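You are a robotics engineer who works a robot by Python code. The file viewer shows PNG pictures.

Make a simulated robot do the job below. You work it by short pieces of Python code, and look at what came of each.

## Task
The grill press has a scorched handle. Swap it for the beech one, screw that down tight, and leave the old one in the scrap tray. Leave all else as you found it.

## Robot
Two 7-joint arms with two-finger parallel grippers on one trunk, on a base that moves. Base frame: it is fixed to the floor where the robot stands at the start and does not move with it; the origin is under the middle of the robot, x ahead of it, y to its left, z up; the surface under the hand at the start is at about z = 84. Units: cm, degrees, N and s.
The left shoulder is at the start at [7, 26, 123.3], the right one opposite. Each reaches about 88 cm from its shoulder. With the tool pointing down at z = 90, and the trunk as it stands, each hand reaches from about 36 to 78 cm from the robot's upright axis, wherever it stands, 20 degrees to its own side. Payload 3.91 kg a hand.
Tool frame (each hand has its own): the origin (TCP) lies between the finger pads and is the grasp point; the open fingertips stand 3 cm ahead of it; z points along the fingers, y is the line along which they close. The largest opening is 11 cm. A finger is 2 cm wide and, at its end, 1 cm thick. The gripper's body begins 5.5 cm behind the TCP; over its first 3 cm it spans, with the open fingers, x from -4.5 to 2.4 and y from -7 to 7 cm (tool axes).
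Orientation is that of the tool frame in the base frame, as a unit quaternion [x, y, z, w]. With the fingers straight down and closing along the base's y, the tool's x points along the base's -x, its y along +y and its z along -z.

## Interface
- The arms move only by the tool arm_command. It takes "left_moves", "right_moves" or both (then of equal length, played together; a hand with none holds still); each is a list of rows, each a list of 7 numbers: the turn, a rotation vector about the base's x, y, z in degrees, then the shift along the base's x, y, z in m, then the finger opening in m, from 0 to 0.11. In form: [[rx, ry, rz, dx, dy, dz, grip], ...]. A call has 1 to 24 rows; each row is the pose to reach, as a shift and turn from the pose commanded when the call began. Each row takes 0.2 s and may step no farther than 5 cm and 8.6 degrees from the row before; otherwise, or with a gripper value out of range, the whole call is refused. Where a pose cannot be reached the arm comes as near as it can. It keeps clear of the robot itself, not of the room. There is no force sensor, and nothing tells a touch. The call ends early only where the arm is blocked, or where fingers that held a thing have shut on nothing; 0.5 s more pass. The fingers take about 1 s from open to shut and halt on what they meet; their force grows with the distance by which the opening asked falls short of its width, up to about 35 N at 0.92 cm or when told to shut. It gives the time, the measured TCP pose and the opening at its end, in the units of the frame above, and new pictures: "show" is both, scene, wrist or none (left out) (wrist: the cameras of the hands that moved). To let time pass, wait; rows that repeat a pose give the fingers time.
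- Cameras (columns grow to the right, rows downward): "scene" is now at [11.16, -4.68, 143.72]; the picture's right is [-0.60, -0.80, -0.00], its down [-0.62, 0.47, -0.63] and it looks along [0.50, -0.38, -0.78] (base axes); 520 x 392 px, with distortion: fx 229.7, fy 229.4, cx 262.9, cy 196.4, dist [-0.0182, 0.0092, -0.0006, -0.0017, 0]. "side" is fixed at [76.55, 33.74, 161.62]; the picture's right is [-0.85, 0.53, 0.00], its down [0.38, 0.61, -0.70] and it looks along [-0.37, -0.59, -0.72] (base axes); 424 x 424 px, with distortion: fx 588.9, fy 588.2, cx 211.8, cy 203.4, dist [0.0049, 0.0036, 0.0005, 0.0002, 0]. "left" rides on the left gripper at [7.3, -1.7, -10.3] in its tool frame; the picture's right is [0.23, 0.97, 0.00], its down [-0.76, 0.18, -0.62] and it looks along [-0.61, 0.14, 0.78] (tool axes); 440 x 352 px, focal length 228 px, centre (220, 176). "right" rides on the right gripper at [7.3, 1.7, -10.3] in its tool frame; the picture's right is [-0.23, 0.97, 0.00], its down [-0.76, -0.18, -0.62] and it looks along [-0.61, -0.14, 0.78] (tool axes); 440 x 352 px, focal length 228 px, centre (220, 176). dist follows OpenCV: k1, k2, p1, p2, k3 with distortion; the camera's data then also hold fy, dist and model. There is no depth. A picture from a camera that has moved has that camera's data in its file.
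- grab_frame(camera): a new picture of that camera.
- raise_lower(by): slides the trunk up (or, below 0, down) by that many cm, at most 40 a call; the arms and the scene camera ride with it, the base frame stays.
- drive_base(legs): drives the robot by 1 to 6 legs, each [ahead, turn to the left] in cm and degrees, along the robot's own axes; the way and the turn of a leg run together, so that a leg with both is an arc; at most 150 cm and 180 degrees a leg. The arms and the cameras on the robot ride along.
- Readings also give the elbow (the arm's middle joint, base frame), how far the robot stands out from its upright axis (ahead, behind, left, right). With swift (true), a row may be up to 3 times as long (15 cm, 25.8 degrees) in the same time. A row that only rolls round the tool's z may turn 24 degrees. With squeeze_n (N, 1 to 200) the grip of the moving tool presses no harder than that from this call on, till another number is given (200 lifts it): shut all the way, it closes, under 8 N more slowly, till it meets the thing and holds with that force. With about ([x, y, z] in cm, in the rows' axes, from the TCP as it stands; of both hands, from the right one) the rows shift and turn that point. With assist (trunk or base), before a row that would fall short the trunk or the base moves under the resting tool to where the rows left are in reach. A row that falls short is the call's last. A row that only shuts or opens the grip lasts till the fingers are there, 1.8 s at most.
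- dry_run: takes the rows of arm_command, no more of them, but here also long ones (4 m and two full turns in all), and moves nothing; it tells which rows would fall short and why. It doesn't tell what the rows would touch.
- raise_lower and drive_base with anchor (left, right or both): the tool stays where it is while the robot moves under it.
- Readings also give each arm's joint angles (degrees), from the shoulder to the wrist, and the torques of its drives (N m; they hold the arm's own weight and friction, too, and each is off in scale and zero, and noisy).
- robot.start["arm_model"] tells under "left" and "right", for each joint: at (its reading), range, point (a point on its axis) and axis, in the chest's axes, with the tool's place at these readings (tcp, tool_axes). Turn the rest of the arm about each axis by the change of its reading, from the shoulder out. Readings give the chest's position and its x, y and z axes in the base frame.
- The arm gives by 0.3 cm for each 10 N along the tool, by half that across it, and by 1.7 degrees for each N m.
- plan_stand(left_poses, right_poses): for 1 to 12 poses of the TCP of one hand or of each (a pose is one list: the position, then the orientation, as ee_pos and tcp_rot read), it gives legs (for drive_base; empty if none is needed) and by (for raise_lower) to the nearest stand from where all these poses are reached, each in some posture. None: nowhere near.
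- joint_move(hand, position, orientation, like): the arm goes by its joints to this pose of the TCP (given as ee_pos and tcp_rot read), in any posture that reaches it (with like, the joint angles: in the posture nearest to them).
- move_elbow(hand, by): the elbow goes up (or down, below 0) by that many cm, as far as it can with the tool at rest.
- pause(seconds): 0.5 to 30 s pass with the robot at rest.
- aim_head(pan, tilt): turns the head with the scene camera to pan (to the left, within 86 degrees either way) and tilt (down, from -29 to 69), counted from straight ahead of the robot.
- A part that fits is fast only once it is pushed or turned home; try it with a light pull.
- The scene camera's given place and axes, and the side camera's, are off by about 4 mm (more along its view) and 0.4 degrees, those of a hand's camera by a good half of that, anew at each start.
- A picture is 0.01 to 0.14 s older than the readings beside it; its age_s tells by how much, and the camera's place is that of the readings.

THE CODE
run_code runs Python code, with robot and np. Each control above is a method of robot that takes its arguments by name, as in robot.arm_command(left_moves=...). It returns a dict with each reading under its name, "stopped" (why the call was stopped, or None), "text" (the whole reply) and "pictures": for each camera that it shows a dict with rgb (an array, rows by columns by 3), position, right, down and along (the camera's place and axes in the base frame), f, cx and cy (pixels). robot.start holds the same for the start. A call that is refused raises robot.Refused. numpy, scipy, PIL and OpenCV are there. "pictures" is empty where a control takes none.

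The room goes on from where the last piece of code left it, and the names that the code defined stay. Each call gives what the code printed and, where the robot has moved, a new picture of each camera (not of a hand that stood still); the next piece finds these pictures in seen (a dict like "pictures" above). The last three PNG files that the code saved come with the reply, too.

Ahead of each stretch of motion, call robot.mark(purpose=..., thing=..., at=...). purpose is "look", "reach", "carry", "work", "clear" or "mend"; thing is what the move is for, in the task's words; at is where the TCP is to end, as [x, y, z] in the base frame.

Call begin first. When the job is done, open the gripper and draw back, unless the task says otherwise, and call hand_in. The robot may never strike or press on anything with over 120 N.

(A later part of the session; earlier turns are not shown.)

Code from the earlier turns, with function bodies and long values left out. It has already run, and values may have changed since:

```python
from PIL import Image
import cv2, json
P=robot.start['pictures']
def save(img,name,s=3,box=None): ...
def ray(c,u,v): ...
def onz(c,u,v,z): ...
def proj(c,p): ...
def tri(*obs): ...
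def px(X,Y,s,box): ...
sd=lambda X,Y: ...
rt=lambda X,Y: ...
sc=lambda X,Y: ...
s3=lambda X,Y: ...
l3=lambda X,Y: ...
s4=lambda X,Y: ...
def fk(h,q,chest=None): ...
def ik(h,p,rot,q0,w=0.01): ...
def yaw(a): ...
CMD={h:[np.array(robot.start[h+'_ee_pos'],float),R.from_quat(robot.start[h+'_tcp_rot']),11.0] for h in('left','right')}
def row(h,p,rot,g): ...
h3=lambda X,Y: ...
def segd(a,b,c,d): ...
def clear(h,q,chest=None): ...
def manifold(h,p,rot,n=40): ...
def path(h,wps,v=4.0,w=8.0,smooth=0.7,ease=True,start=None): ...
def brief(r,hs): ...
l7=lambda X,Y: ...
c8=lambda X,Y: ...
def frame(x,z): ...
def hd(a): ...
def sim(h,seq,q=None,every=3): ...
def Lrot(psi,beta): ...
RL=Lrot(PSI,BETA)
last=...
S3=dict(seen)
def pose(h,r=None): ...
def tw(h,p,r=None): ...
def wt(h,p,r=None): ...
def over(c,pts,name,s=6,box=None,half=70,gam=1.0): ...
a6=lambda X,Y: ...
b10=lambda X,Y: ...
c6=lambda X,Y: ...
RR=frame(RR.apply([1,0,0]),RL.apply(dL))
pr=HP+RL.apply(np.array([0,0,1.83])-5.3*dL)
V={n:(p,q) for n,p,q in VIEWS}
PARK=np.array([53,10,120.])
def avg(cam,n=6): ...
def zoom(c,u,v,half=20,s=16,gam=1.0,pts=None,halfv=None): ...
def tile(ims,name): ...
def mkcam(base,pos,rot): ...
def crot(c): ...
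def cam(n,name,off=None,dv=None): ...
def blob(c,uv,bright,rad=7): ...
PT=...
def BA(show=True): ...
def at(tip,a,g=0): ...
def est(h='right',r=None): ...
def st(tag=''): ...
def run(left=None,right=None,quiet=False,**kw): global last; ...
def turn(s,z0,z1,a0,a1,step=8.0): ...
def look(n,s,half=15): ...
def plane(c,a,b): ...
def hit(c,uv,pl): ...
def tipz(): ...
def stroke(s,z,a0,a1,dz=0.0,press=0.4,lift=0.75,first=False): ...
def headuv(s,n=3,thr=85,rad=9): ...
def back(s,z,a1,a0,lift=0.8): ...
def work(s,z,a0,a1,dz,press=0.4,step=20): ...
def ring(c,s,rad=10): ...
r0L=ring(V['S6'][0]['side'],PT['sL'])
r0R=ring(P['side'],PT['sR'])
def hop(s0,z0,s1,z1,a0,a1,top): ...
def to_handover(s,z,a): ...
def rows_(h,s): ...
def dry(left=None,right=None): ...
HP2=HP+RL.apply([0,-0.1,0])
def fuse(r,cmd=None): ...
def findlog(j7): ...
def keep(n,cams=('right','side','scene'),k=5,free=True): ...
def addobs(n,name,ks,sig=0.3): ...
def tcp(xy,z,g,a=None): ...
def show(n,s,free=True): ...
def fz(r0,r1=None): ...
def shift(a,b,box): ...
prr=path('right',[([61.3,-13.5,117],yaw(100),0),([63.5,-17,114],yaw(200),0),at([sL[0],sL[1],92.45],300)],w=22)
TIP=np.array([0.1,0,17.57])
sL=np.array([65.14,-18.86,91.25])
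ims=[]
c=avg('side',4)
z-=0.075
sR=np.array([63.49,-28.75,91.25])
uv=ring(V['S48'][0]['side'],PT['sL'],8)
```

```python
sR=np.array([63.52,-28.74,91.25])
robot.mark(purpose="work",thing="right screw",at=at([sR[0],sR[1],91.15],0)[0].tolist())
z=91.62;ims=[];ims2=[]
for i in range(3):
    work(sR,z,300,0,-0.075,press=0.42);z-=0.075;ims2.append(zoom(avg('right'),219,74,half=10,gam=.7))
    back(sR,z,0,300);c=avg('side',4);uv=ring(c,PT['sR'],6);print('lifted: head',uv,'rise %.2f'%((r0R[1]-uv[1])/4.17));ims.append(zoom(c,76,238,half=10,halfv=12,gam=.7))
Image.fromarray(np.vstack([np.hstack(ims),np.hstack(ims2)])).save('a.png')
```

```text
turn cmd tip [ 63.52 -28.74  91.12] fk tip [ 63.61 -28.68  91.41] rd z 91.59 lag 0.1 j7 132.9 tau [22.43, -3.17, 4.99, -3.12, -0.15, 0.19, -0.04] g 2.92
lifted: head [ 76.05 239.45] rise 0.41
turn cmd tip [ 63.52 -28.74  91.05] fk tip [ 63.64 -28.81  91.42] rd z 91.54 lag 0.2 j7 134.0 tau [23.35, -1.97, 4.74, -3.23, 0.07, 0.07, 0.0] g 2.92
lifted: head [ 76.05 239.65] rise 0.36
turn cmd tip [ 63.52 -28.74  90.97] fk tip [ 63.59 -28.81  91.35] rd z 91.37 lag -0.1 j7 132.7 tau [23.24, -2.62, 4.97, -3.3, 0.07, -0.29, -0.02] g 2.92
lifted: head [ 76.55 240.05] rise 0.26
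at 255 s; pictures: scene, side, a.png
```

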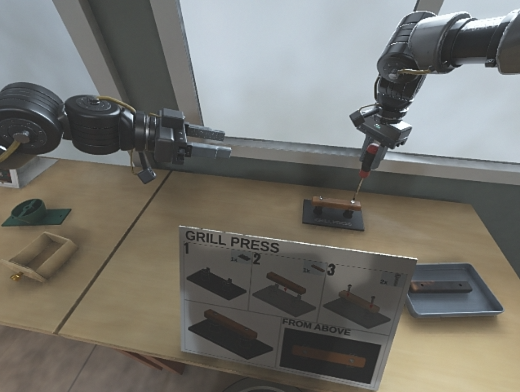

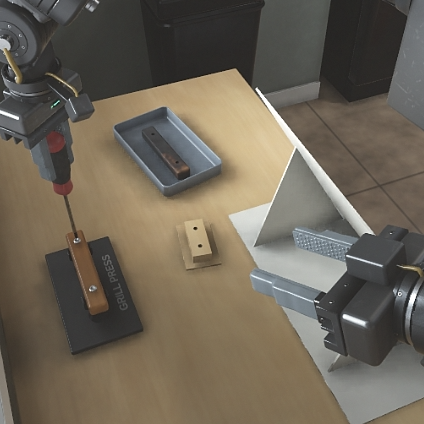

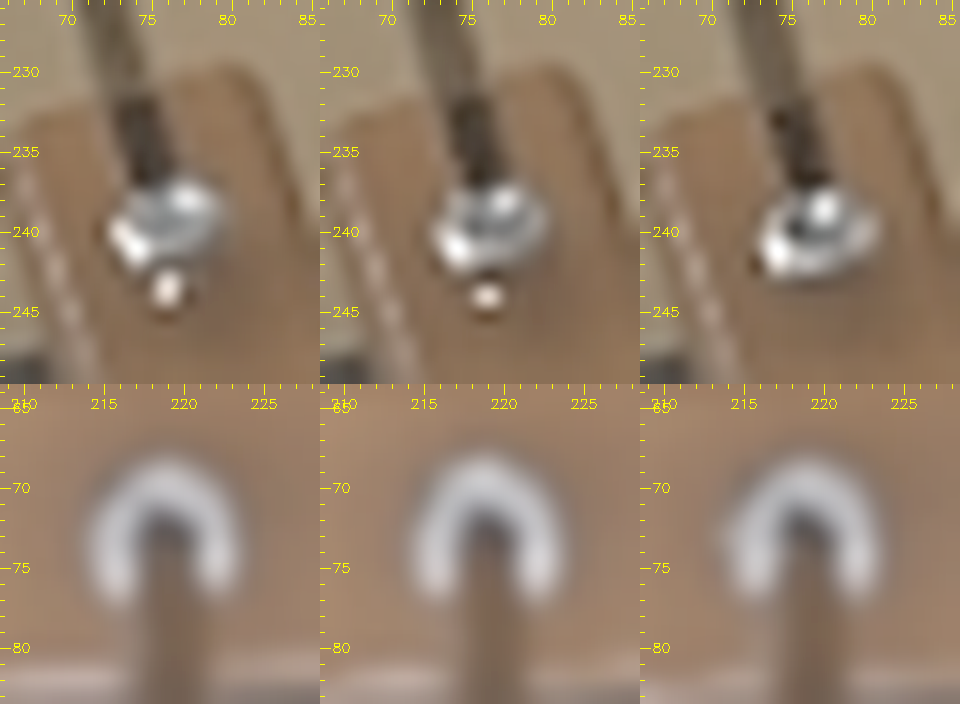

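```python
ims=[];ims2=[]
for i in range(2):
    work(sR,z,300,0,-0.075,press=0.45);z-=0.075;ims2.append(zoom(avg('right'),219,74,half=10,gam=.7))
    if last['right_joint torques'][6]>0.2: print('tight already');break
    back(sR,z,0,300);c=avg('side',4);uv=ring(c,PT['sR'],6);print('lifted: head',uv,'rise %.2f'%((r0R[1]-uv[1])/4.17));ims.append(zoom(c,76,238,half=10,halfv=12,gam=.7))
tile(ims+ims2,'a.png');print(z)
```

```text
turn cmd tip [ 63.52 -28.74  90.87] fk tip [ 63.61 -28.82  91.23] rd z 91.42 lag 0.2 j7 133.6 tau [22.71, -3.06, 4.96, -3.57, 0.03, 0.01, 0.01] g 2.92
lifted: head [ 76.45 240.35] rise 0.19
turn cmd tip [ 63.52 -28.74  90.79] fk tip [ 63.68 -28.75  91.27] rd z 91.19 lag 0.1 j7 133.9 tau [22.07, -3.55, 4.84, -3.81, 0.17, 0.3, 0.03] g 2.92
lifted: head [ 76.55 240.55] rise 0.14
91.24499999999999
at 270 s; pictures: scene, side, a.png
```

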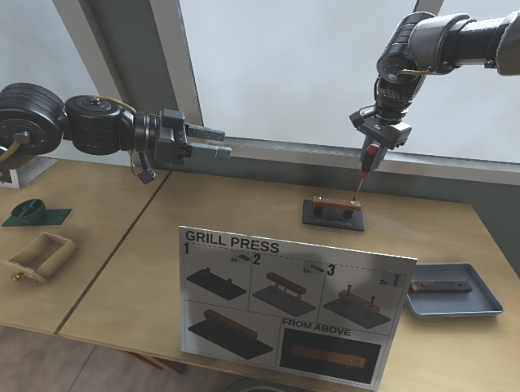

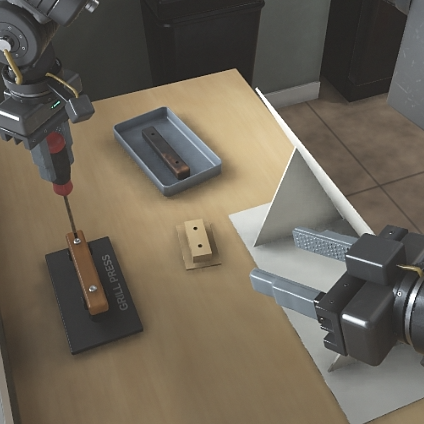

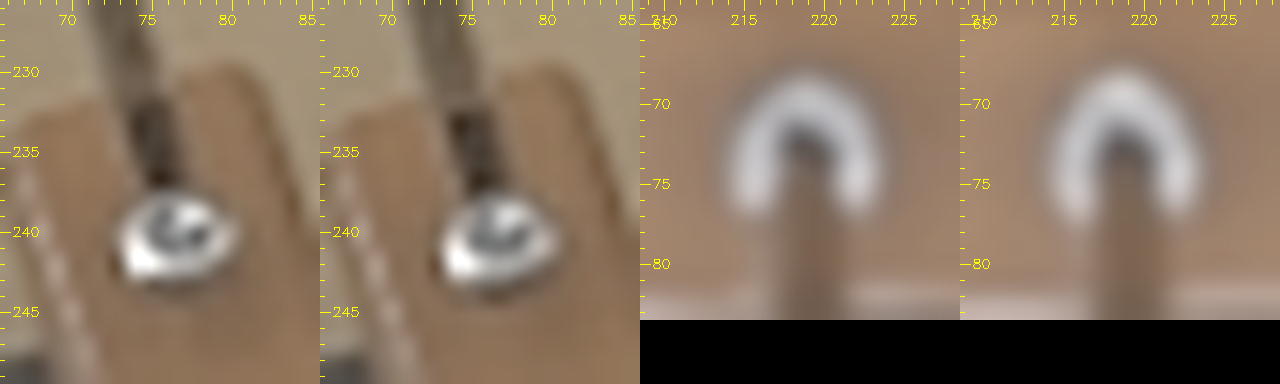

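```python
REF=avg('side',5)
def moved():
    c=avg('side',2)
    try: return shift(REF,c,(108,275,132,312))[0]
    except cv2.error: return np.array([99.,99])
def feel(s,zc,angles,start=None,lim=0.16):
    a=start
    for i,a1 in enumerate(angles):
        seq=turn(s,zc,zc,a,a1,15)
        if CMD['right'][0][2]-TIP[2]>zc+0.7: seq=[at([s[0],s[1],zc+0.7],a),at([s[0],s[1],zc],a)]+seq
        run(right=seq,quiet=True,swift=True);a=a1;st(str(a));m=moved()
        if last['right_joint torques'][6]>lim or np.abs(m).max()>0.8: print('resistance; press shift',m);break
    return a
a=feel(sR,90.62,[120,80,40,0],300)
look('S49',sR)
```

```text
120 cmd tip [ 63.52 -28.74  90.62] fk tip [ 63.53 -28.81  91.05] rd z 91.23 lag -0.0 j7 14.4 tau [19.98, -3.06, 4.42, -3.28, 0.14, -0.38, 0.04] g 2.92
80 cmd tip [ 63.52 -28.74  90.62] fk tip [ 63.59 -28.73  91.21] rd z 91.17 lag 0.0 j7 54.0 tau [20.85, -2.7, 5.22, -3.08, 0.46, -0.19, 0.07] g 2.92
40 cmd tip [ 63.52 -28.74  90.62] fk tip [ 63.57 -28.78  91.06] rd z 91.16 lag -0.1 j7 93.4 tau [21.5, -3.5, 4.34, -3.67, 0.18, -0.09, 0.01] g 2.92
0 cmd tip [ 63.52 -28.74  90.62] fk tip [ 63.59 -28.72  91.16] rd z 91.17 lag 0.1 j7 132.8 tau [21.14, -2.17, 4.58, -3.42, 0.01, -0.01, -0.1] g 2.92
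at 276 s; pictures: scene, right, side, a.png
```

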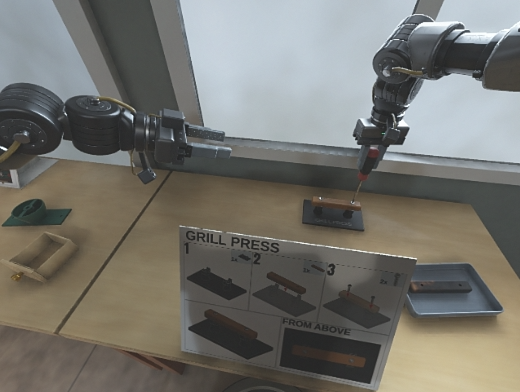

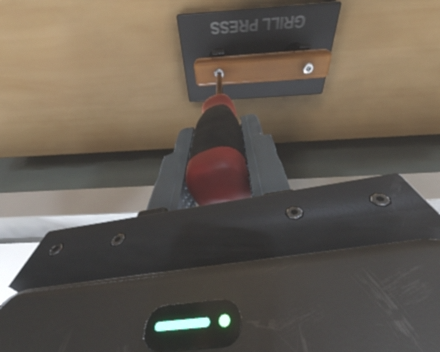

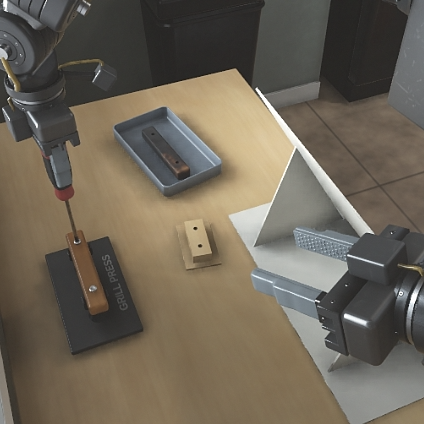

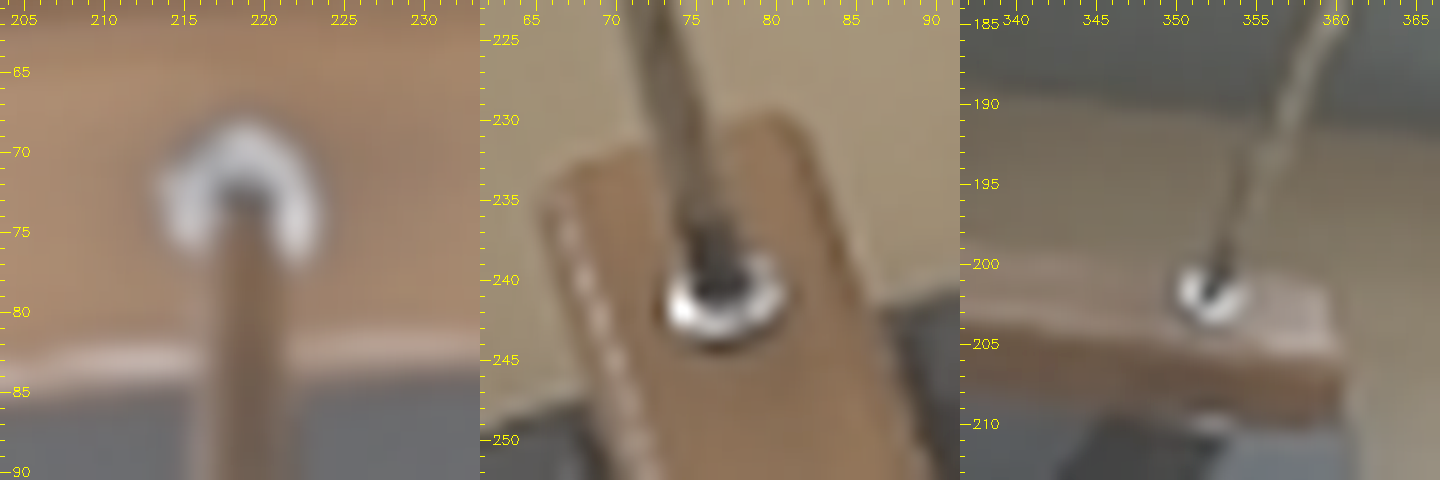

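```python
back(sR,91.17,0,300);c=avg('side',4);uv=ring(c,PT['sR'],6);print('lifted: head',uv,'rise %.2f'%((r0R[1]-uv[1])/4.17))
a=feel(sR,90.52,[250,220,190,160,130,100,70,40,10],300)
look('S50',sR)
```

```text
lifted: head [ 76.75 240.85] rise 0.07
250 cmd tip [ 63.52 -28.74  90.52] fk tip [ 63.76 -28.84  90.98] rd z 91.13 lag 0.0 j7 -113.9 tau [19.26, -2.76, 4.59, -2.66, 0.33, 0.06, 0.03] g 2.92
220 cmd tip [ 63.52 -28.74  90.52] fk tip [ 63.67 -28.86  90.97] rd z 91.16 lag -0.1 j7 -86.2 tau [19.62, -2.91, 3.74, -2.66, 0.19, 0.27, 0.02] g 2.92
190 cmd tip [ 63.52 -28.74  90.52] fk tip [ 63.58 -28.95  91.05] rd z 91.12 lag -0.0 j7 -56.2 tau [19.74, -2.42, 4.82, -2.74, 0.48, -0.18, 0.03] g 2.92
160 cmd tip [ 63.52 -28.74  90.52] fk tip [ 63.58 -28.84  91.13] rd z 91.11 lag -0.0 j7 -25.3 tau [19.87, -3.52, 5.01, -2.71, 0.31, 0.24, 0.04] g 2.92
130 cmd tip [ 63.52 -28.74  90.52] fk tip [ 63.55 -28.79  91.13] rd z 91.10 lag 0.3 j7 3.3 tau [19.85, -2.73, 4.86, -2.57, 0.42, 0.08, 0.04] g 2.92
100 cmd tip [ 63.52 -28.74  90.52] fk tip [ 63.64 -28.83  91.08] rd z 91.13 lag 0.2 j7 33.7 tau [20.09, -2.42, 4.28, -2.8, 0.22, -0.07, 0.14] g 2.92
70 cmd tip [ 63.52 -28.74  90.52] fk tip [ 63.54 -28.76  91.1 ] rd z 91.13 lag 0.9 j7 62.8 tau [21.1, -2.2, 4.42, -3.98, -0.12, -0.28, 0.61] g 2.92
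resistance; press shift [0.06 0.05]
at 286 s; pictures: scene, right, side, a.png
```

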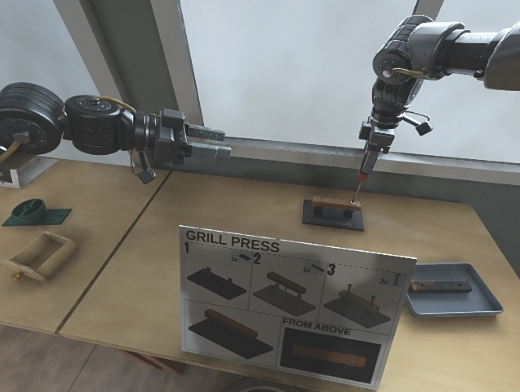

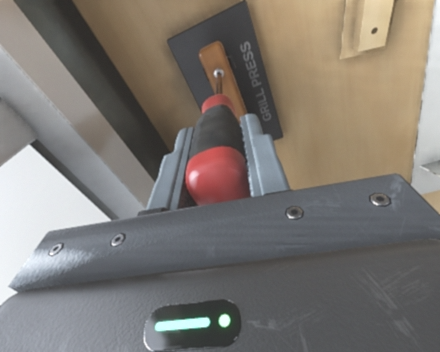

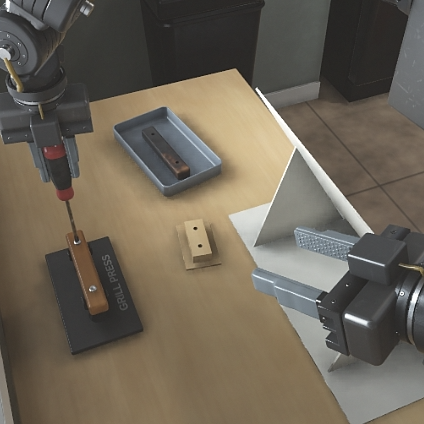

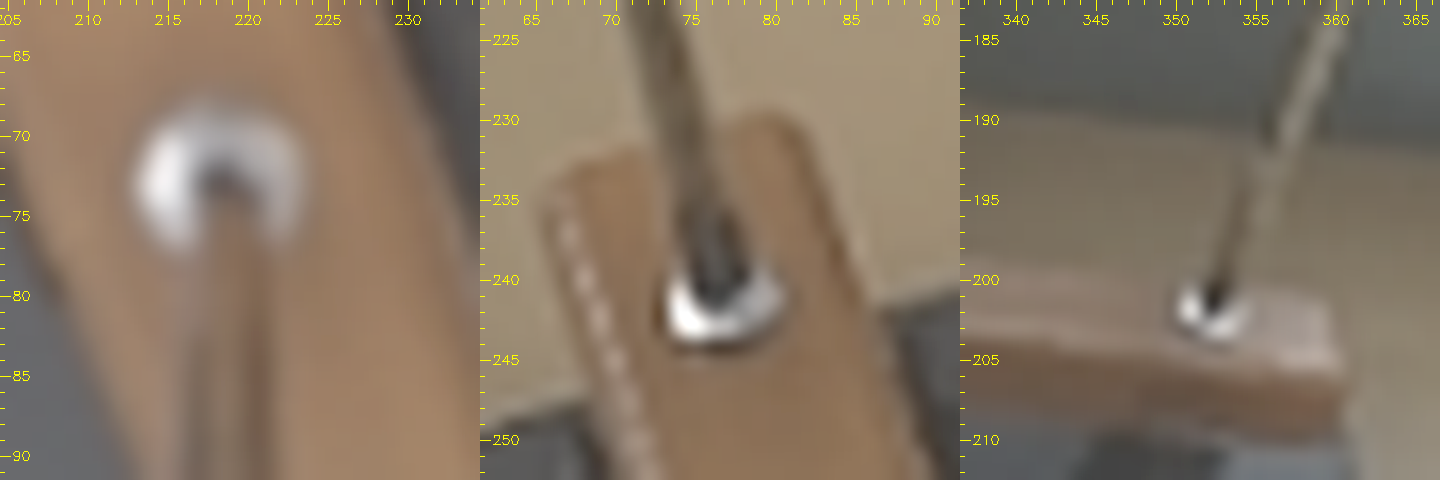

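```python
tile([zoom(V[n][0]['right'],220,140,half=55,halfv=75,s=5,gam=.7) for n in('S9','S49','S50')],'b.png')
tile([zoom(x,76,240,half=10,halfv=12,gam=.7) for x in(P['side'],V['S15'][0]['side'],V['S49'][0]['side'],V['S50'][0]['side'])],'a.png')
```

```text
at 286 s; pictures: b.png, a.png
```

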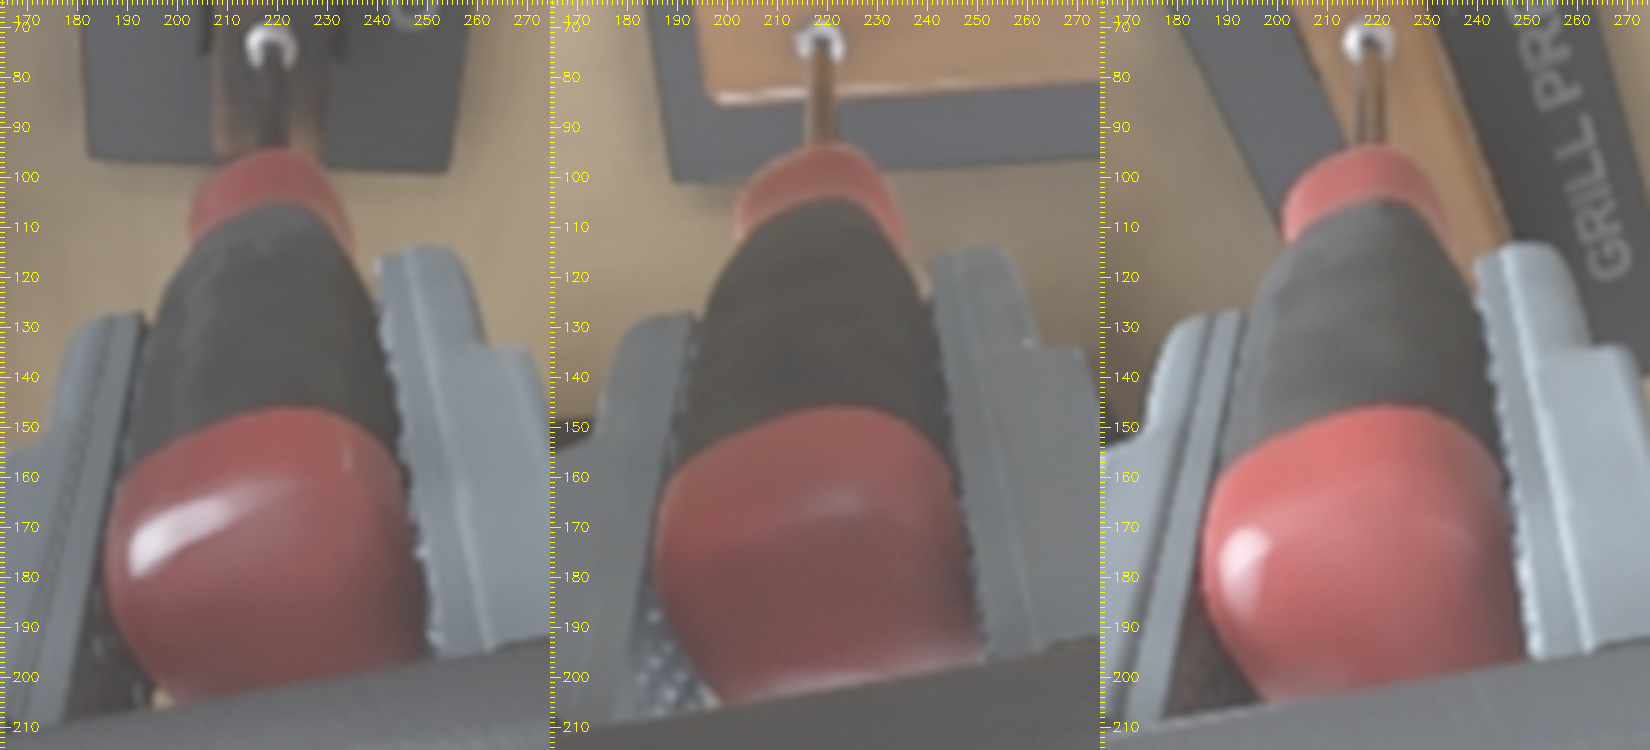

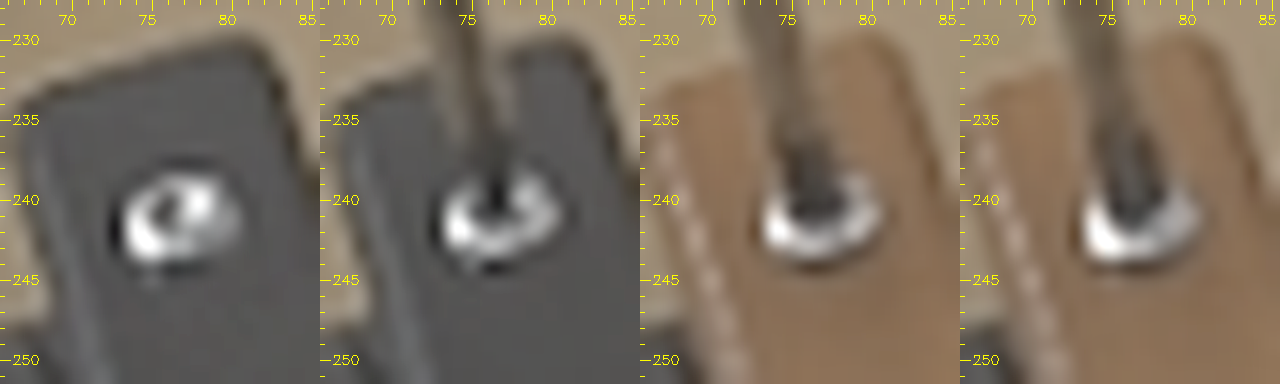

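```python
run(right=[at([sR[0],sR[1],90.35],70),at([sR[0],sR[1],90.35],68),at([sR[0],sR[1],90.35],66)],quiet=True);st('66');print(moved())
look('S51',sR)
```

```text
66 cmd tip [ 63.52 -28.74  90.35] fk tip [ 63.65 -28.86  91.13] rd z 91.13 lag 1.3 j7 66.2 tau [18.87, -1.72, 3.45, -3.29, -0.08, -0.06, 0.65] g 2.92
[0.04 0.09]
at 287 s; pictures: scene, right, side, a.png
```

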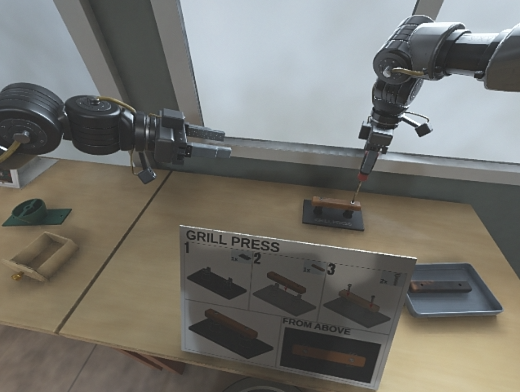

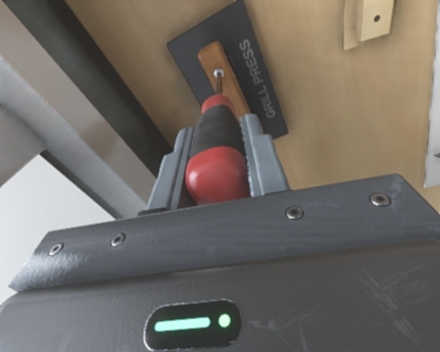

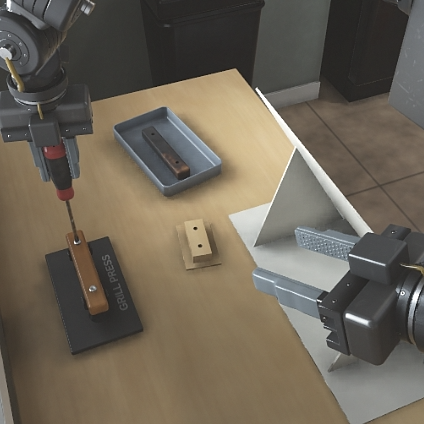

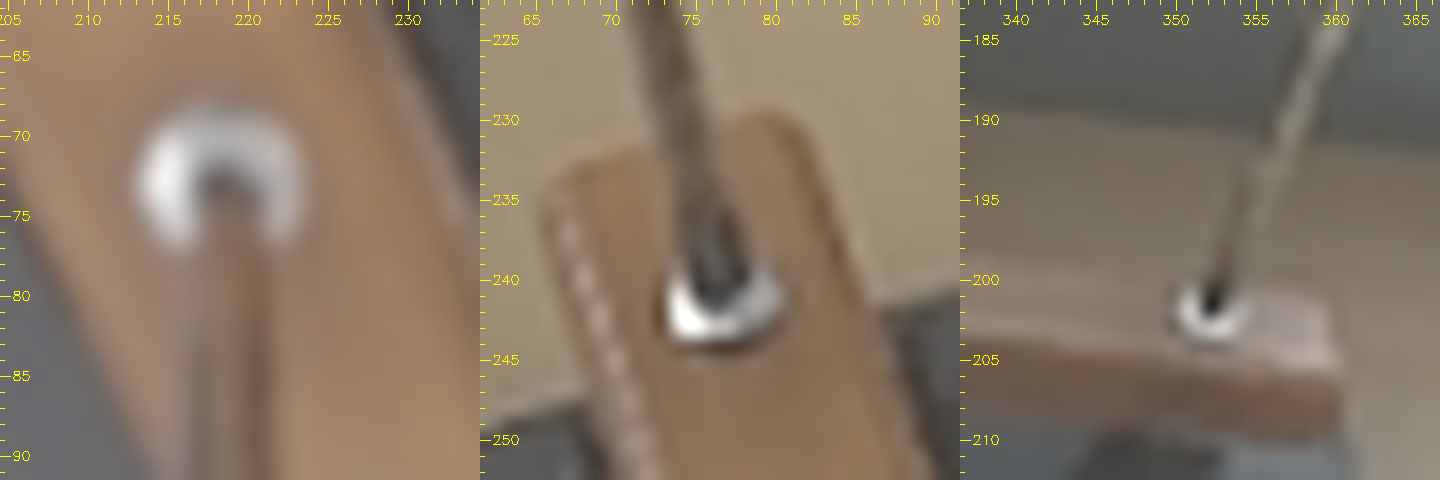

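```python
for n,c in(('orig',S3['side']),('S50',V['S50'][0]['side']),('S51',V['S51'][0]['side'])): print(n);print(c['rgb'][237:246,72:83,2])
print(shift(V['S49'][0]['right'],V['S50'][0]['right'],(195,135,243,160)),shift(V['S50'][0]['right'],V['S51'][0]['right'],(195,135,243,160)))
def redmask(c):
    x=c['rgb'].astype(float);return ((x[...,0]-x[...,1])/(x.sum(2)+1))
im=np.dstack([np.clip(redmask(V[n][0]['right'])*1500,0,255) for n in('S49','S50','S51')]).astype(np.uint8)
save(im,'a.png',7,(170,85,270,215))
```

```text
orig
[[ 56  56  56  57  56  56  56  57  58  57  56]
 [ 56  56  55  52  52  47  44  49  56  57  57]
 [ 55  52  55  75 110 145 151  99  49  54  57]
 [ 55  46 112 130  62 159 255 133  71  50  54]
 [ 53  38 206  94  55 158 200 134 111  51  54]
 [ 50  33 255 191 100 129 119 125  98  54  52]
 [ 48  35 197 255 185 166 105  84  63  51  52]
 [ 51  43  62  91  57  49  42  51  52  49  52]
 [ 51  51  48  71  48  47  47  52  53  51  52]]
S50
[[ 59  68  41  40  44  28  47  63  60  56  53]
 [ 57  63  52  38  49  34  44  66  62  57  56]
 [ 57  62  70  32  48  38  39  78  62  57  56]
 [ 57  56 109  38  42  39  41 109  77  58  57]
 [ 55  63 202  71  39  49 101 132 110  56  57]
 [ 53  52 255 188  95 104 115 122  81  54  55]
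 [ 54  46 191 248 176 151 100  68  51  55  54]
 [ 54  50  53  71  47  40  39  46  55  54  54]
 [ 54  55  54  65  53  49  51  57  54  50  51]]
S51
[[ 59  66  49  44  46  28  48  64  60  57  54]
 [ 56  63  51  44  52  32  45  68  62  58  57]
 [ 58  62  69  35  53  40  40  79  62  57  55]
 [ 57  56 109  39  44  41  41 109  76  58  57]
 [ 55  62 201  72  40  49  99 133 109  55  57]
 [ 53  52 255 189  93 104 115 122  78  54  54]
 [ 54  46 196 247 175 152  92  65  44  54  53]
 [ 55  51  63  67  46  36  31  40  52  54  54]
 [ 54  55  54  66  55  48  51  57  52  50  51]]
(array([-5.06,  0.89]), 0.832) (array([-0.47,  0.08]), 0.998)
at 287 s; pictures: a.png
```

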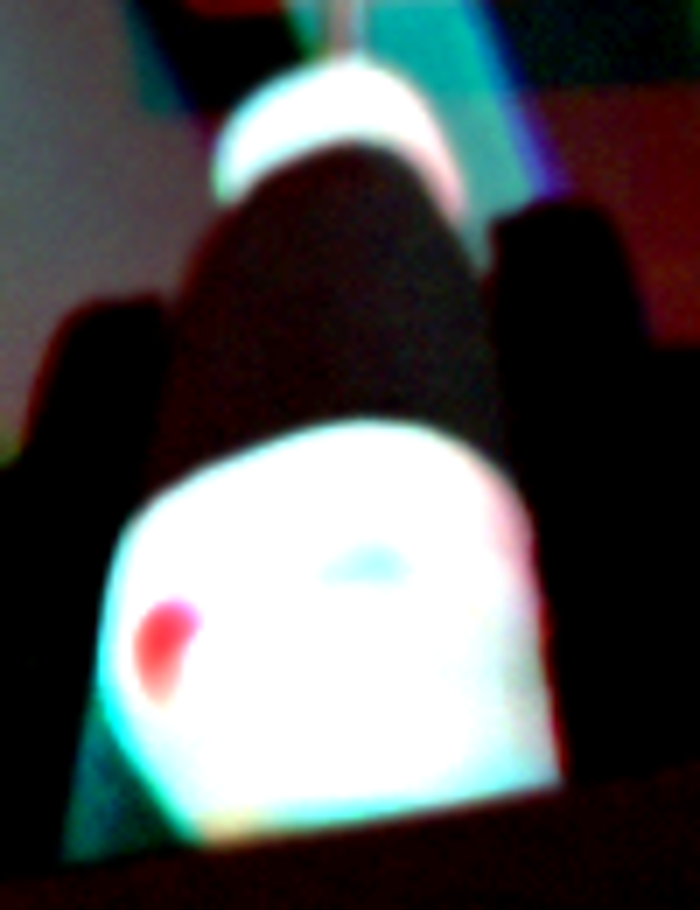

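```python
robot.mark(purpose="reach",thing="left screw",at=at([sL[0],sL[1],91.45],300)[0].tolist())
seq=[at([sR[0],sR[1],91.1],67),at([sR[0],sR[1],91.7],67)]+hop(sR,91.4,sL,92.25,67,300,92.9)
run(right=seq,swift=True,quiet=True);st('free')
c=avg('side',5);print(c['rgb'][237:246,72:83,2]);RT=c
tile([zoom(x,76,240,half=10,halfv=12,gam=.7) for x in(S3['side'],c)]+[zoom(c,92,285,half=10,halfv=12,gam=.7),zoom(avg('right'),219,74,half=10,halfv=12,gam=.7)],'a.png')
```

```text
free cmd tip [ 65.14 -18.86  92.25] fk tip [ 65.14 -18.99  92.36] rd z 92.28 lag 0.2 j7 -151.6 tau [29.44, 0.13, 4.77, -5.8, 0.12, -0.06, 0.04] g 2.92
[[61 57 58 57 56 56 55 54 58 56 51]
 [60 58 58 57 58 57 57 58 58 57 54]
 [62 59 59 59 58 58 57 57 57 56 54]
 [62 59 58 58 58 58 56 56 57 57 55]
 [61 57 56 57 57 56 56 57 56 56 55]
 [59 60 57 55 55 56 55 56 56 54 54]
 [57 60 79 69 59 57 53 54 55 55 51]
 [55 59 63 80 43 50 57 57 56 52 53]
 [55 57 56 62 57 53 58 63 59 41 54]]
at 290 s; pictures: scene, right, side, a.png
```

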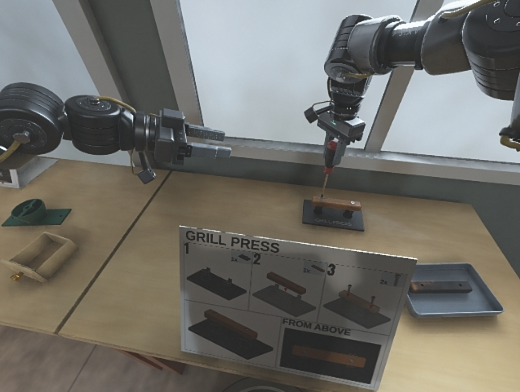

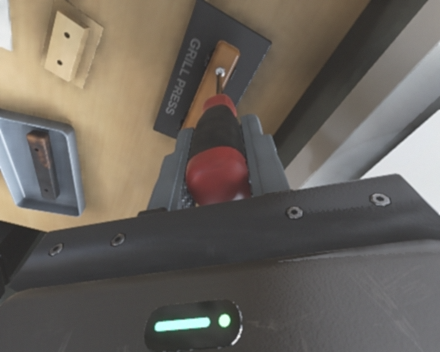

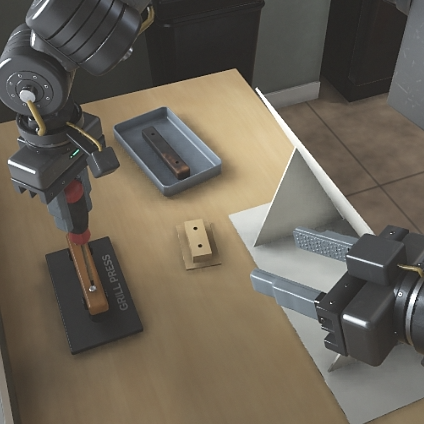

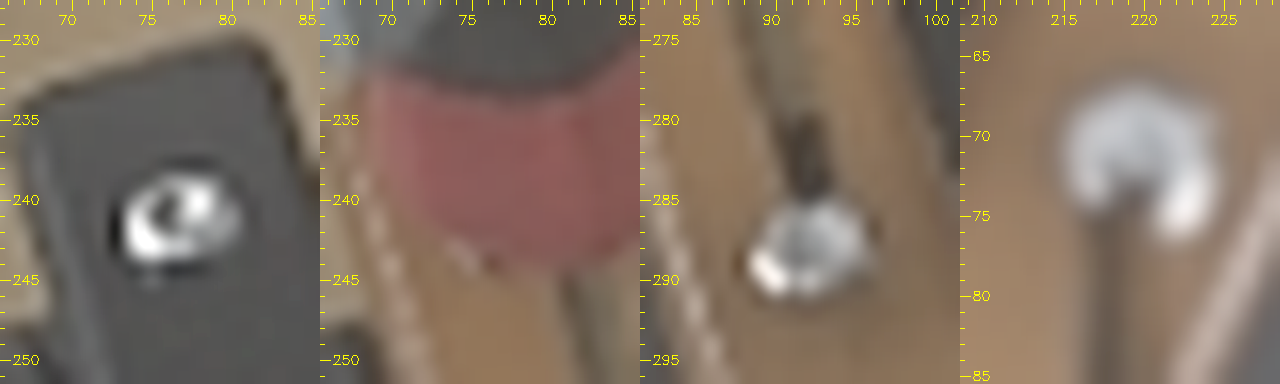

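```python
sL=np.array([65.16,-18.85,91.25])
robot.mark(purpose="work",thing="left screw",at=at([sL[0],sL[1],91.15],60)[0].tolist())
z=91.5;ims=[];ims2=[]
for i in range(3):
    work(sL,z,300,0,-0.075,press=0.45);z-=0.075;ims2.append(zoom(avg('right'),219,74,half=10,gam=.7))
    if last['right_joint torques'][6]>0.2: print('tight already');break
    back(sL,z,0,300);c=avg('side',4);uv=ring(c,PT['sL'],7);print('lifted: head',uv,'rise %.2f'%((r0L[1]-uv[1])/4.1));ims.append(zoom(c,92,285,half=10,halfv=12,gam=.7))
tile(ims,'a.png');tile(ims2,'b.png')
```

```text
turn cmd tip [ 65.16 -18.85  90.97] fk tip [ 65.26 -18.93  91.34] rd z 91.48 lag 0.2 j7 138.0 tau [23.96, 0.11, 4.38, -3.5, 0.25, 0.01, 0.05] g 2.92
lifted: head [ 92.15 288.45] rise 0.27
turn cmd tip [ 65.16 -18.85  90.9 ] fk tip [ 65.34 -18.81  91.42] rd z 91.41 lag 0.1 j7 138.8 tau [23.64, -0.85, 3.76, -3.69, -0.06, 0.13, 0.0] g 2.92
lifted: head [ 92.25 288.65] rise 0.22
turn cmd tip [ 65.16 -18.85  90.82] fk tip [ 65.23 -18.81  91.27] rd z 91.29 lag 0.1 j7 137.5 tau [24.01, -0.63, 3.78, -3.94, 0.06, -0.25, 0.04] g 2.92
lifted: head [ 92.15 289.05] rise 0.12
at 311 s; pictures: scene, side, a.png, b.png
```

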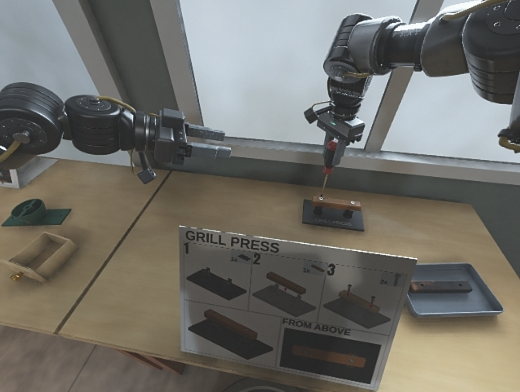

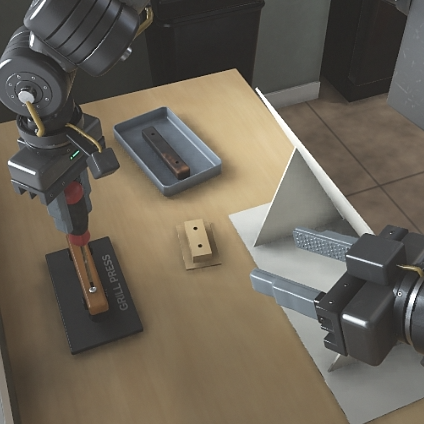

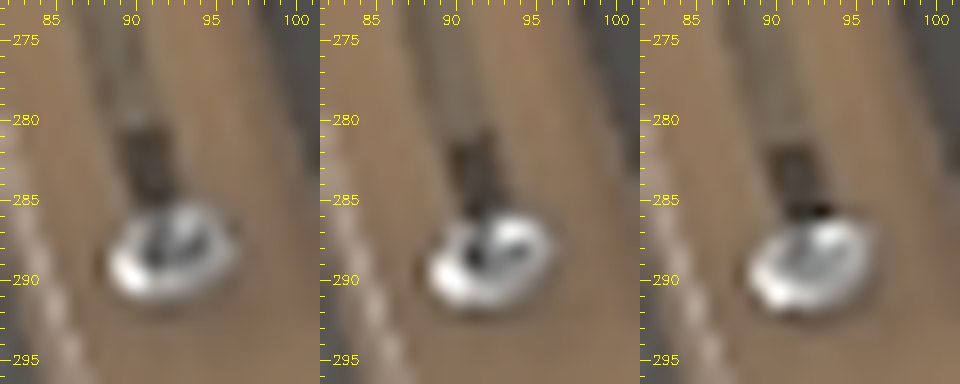

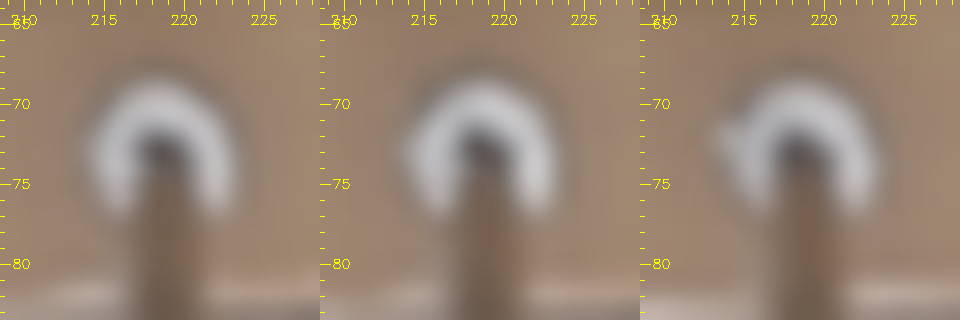

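```python
a=feel(sL,90.6,[70,35,0],300,lim=0.13)
if last['right_joint torques'][6]<=0.13 and a==0:
    back(sL,91.17,0,300);c=avg('side',4);uv=ring(c,PT['sL'],7);print('lifted: head',uv,'rise %.2f'%((r0L[1]-uv[1])/4.1))
    a=feel(sL,90.48,[250,220,190,160,130,100,70,40,10],300,lim=0.13)
look('S52',sL);print(a)
```

```text
70 cmd tip [ 65.16 -18.85  90.6 ] fk tip [ 65.16 -18.97  91.06] rd z 91.09 lag 0.2 j7 68.5 tau [22.35, 0.13, 4.1, -3.7, 0.25, -0.24, 0.0] g 2.92
35 cmd tip [ 65.16 -18.85  90.6 ] fk tip [ 65.19 -18.91  91.03] rd z 91.06 lag 0.2 j7 103.5 tau [22.77, 0.05, 3.9, -3.71, 0.24, -0.36, -0.03] g 2.92
0 cmd tip [ 65.16 -18.85  90.6 ] fk tip [ 65.26 -18.77  91.05] rd z 91.05 lag 0.2 j7 138.0 tau [23.11, -0.25, 3.72, -3.46, 0.23, -0.01, -0.07] g 2.92
lifted: head [ 92.55 289.25] rise 0.07
250 cmd tip [ 65.16 -18.85  90.48] fk tip [ 65.4  -18.96  91.01] rd z 91.13 lag -0.2 j7 -110.9 tau [20.83, -1.29, 4.61, -2.9, 0.48, 0.16, 0.0] g 2.92
220 cmd tip [ 65.16 -18.85  90.48] fk tip [ 65.29 -19.02  91.1 ] rd z 91.12 lag 0.1 j7 -81.8 tau [21.42, -1.15, 4.66, -3.1, 0.49, 0.14, 0.01] g 2.92
190 cmd tip [ 65.16 -18.85  90.48] fk tip [ 65.21 -19.05  91.02] rd z 91.16 lag -0.0 j7 -51.6 tau [21.42, -0.02, 4.44, -3.34, 0.32, -0.06, 0.03] g 2.92
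160 cmd tip [ 65.16 -18.85  90.48] fk tip [ 65.27 -19.04  91.07] rd z 91.12 lag -0.0 j7 -21.1 tau [21.09, -0.84, 4.2, -3.1, 0.45, -0.04, -0.01] g 2.92
130 cmd tip [ 65.16 -18.85  90.48] fk tip [ 65.2  -18.95  91.05] rd z 91.11 lag 0.2 j7 8.8 tau [21.16, -1.25, 4.04, -3.19, 0.4, 0.03, -0.06] g 2.92
100 cmd tip [ 65.16 -18.85  90.48] fk tip [ 65.18 -18.92  91.07] rd z 91.10 lag 0.6 j7 38.6 tau [20.94, -0.81, 4.04, -3.49, 0.12, -0.19, 0.2] g 2.92
resistance; press shift [0.16 0.08]
100
at 326 s; pictures: scene, right, side, a.png
```

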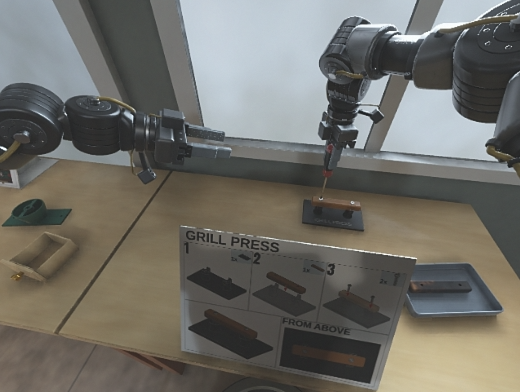

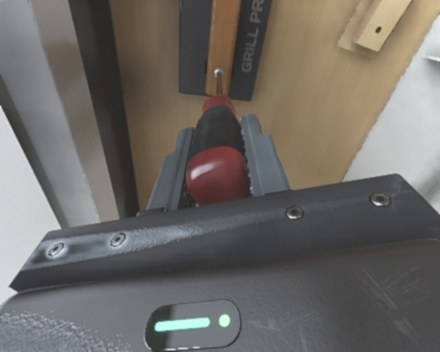

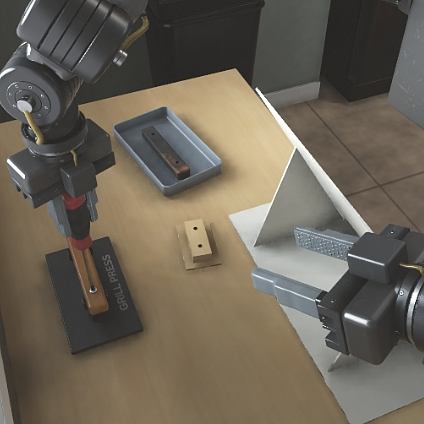

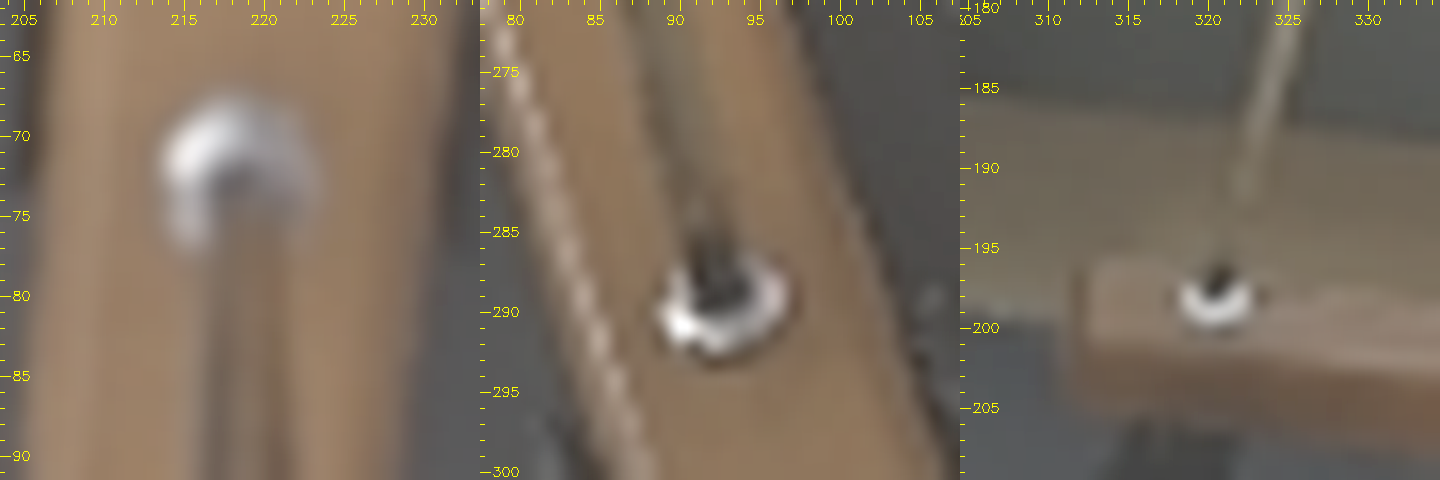

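```python
print(V['S52'][0]['side']['rgb'][286:295,87:99,2])
run(right=turn(sL,90.48,90.35,100,82,6),quiet=True);st('82');print(moved());print(avg('side',5)['rgb'][286:295,87:99,2])
a=82
if last['right_joint torques'][6]<0.62:
    run(right=turn(sL,90.35,90.32,82,68,5),quiet=True);st('68');print(moved());a=68
look('S53',sL);print(V['S53'][0]['side']['rgb'][286:295,87:99,2]);print(V['S8'][0]['side']['rgb'][286:295,87:99,2])
```

```text
[[ 59  59  63  51  30  37  36  60  64  59  57  55]
 [ 60  59  62  67  28  38  39  73  86  59  56  57]
 [ 60  58  62 113  34  39  42  52 109 115  57  55]
 [ 58  55  70 134  63  32  35  47 115 148  56  55]
 [ 58  56 130 200  86  54  64  89 124 118  46  56]
 [ 56  56  96 255 204 143 124 109 103  54  51  55]
 [ 56  56  52 114  79 145 111  67  52  48  54  53]
 [ 59  59  58  68  53  42  42  39  51  57  56  54]
 [ 63  59  59  61  63  59  62  62  59  58  56  55]]
82 cmd tip [ 65.16 -18.85  90.35] fk tip [ 65.18 -18.91  90.93] rd z 91.10 lag 1.0 j7 55.7 tau [20.57, -0.97, 3.5, -3.76, 0.26, -0.02, 0.4] g 2.92
[0.18 0.07]
[[ 60  59  67  42  35  42  43  52  63  58  55  55]
 [ 59  58  63  57  34  46  48  66 107  75  56  58]
 [ 60  59  65  87  31  44  46  39 109 119  57  54]
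 [ 58  56  84 130  37  38  45  49 118 147  66  54]
 [ 59  55 143 197  83  62  71  93 125 116  55  55]
 [ 58  57  97 255 207 144 119 100 101  53  54  56]
 [ 57  56  52 117  85 144 107  63  51  48  54  53]
 [ 59  59  59  69  54  43  42  42  51  55  56  54]
 [ 63  59  59  59  63  60  62  62  60  60  56  56]]
68 cmd tip [ 65.16 -18.85  90.32] fk tip [ 65.27 -18.86  91.01] rd z 91.10 lag 1.2 j7 69.4 tau [18.65, 0.19, 2.05, -3.06, -0.21, 0.18, 0.56] g 2.92
[0.16 0.08]
[[ 59  61  67  42  51  49  36  43  64  58  56  55]
 [ 59  60  65  53  40  55  41  51  84  56  58  58]
 [ 59  59  64  80  36  53  45  29 115  78  58  57]
 [ 58  56  90 132  38  42  43  48 123 120  58  55]
 [ 58  56 145 198  89  66  68  97 126 107  56  56]
 [ 57  56  94 255 209 145 119 101 101  52  55  57]
 [ 57  56  52 124  84 142 105  63  49  48  55  54]
 [ 59  59  57  76  65  44  43  41  50  55  57  55]
 [ 62  59  59  59  62  59  62  62  59  58  56  55]]
[[ 49  50  50  49  38  35  35  47  44  44  46  46]
 [ 50  50  47  46  37  35  35  79  85  39  44  47]
 [ 50  48  45 116  64  34  33  54 120  69  40  46]
 [ 49  44  82 151  55  28  29  47 126 109  42  46]
 [ 48  39 152 209  78  63  64  95 134 110  46  45]
 [ 47  39 162 255 192 140 124 108 108  53  44  46]
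 [ 47  41  48 152 108 147 119  78  46  41  47  47]
 [ 48  48  42  64  31  33  34  38  43  48  48  48]
 [ 49  49  49  49  47  47  48  48  49  49  48  47]]
at 328 s; pictures: scene, right, side, a.png
```

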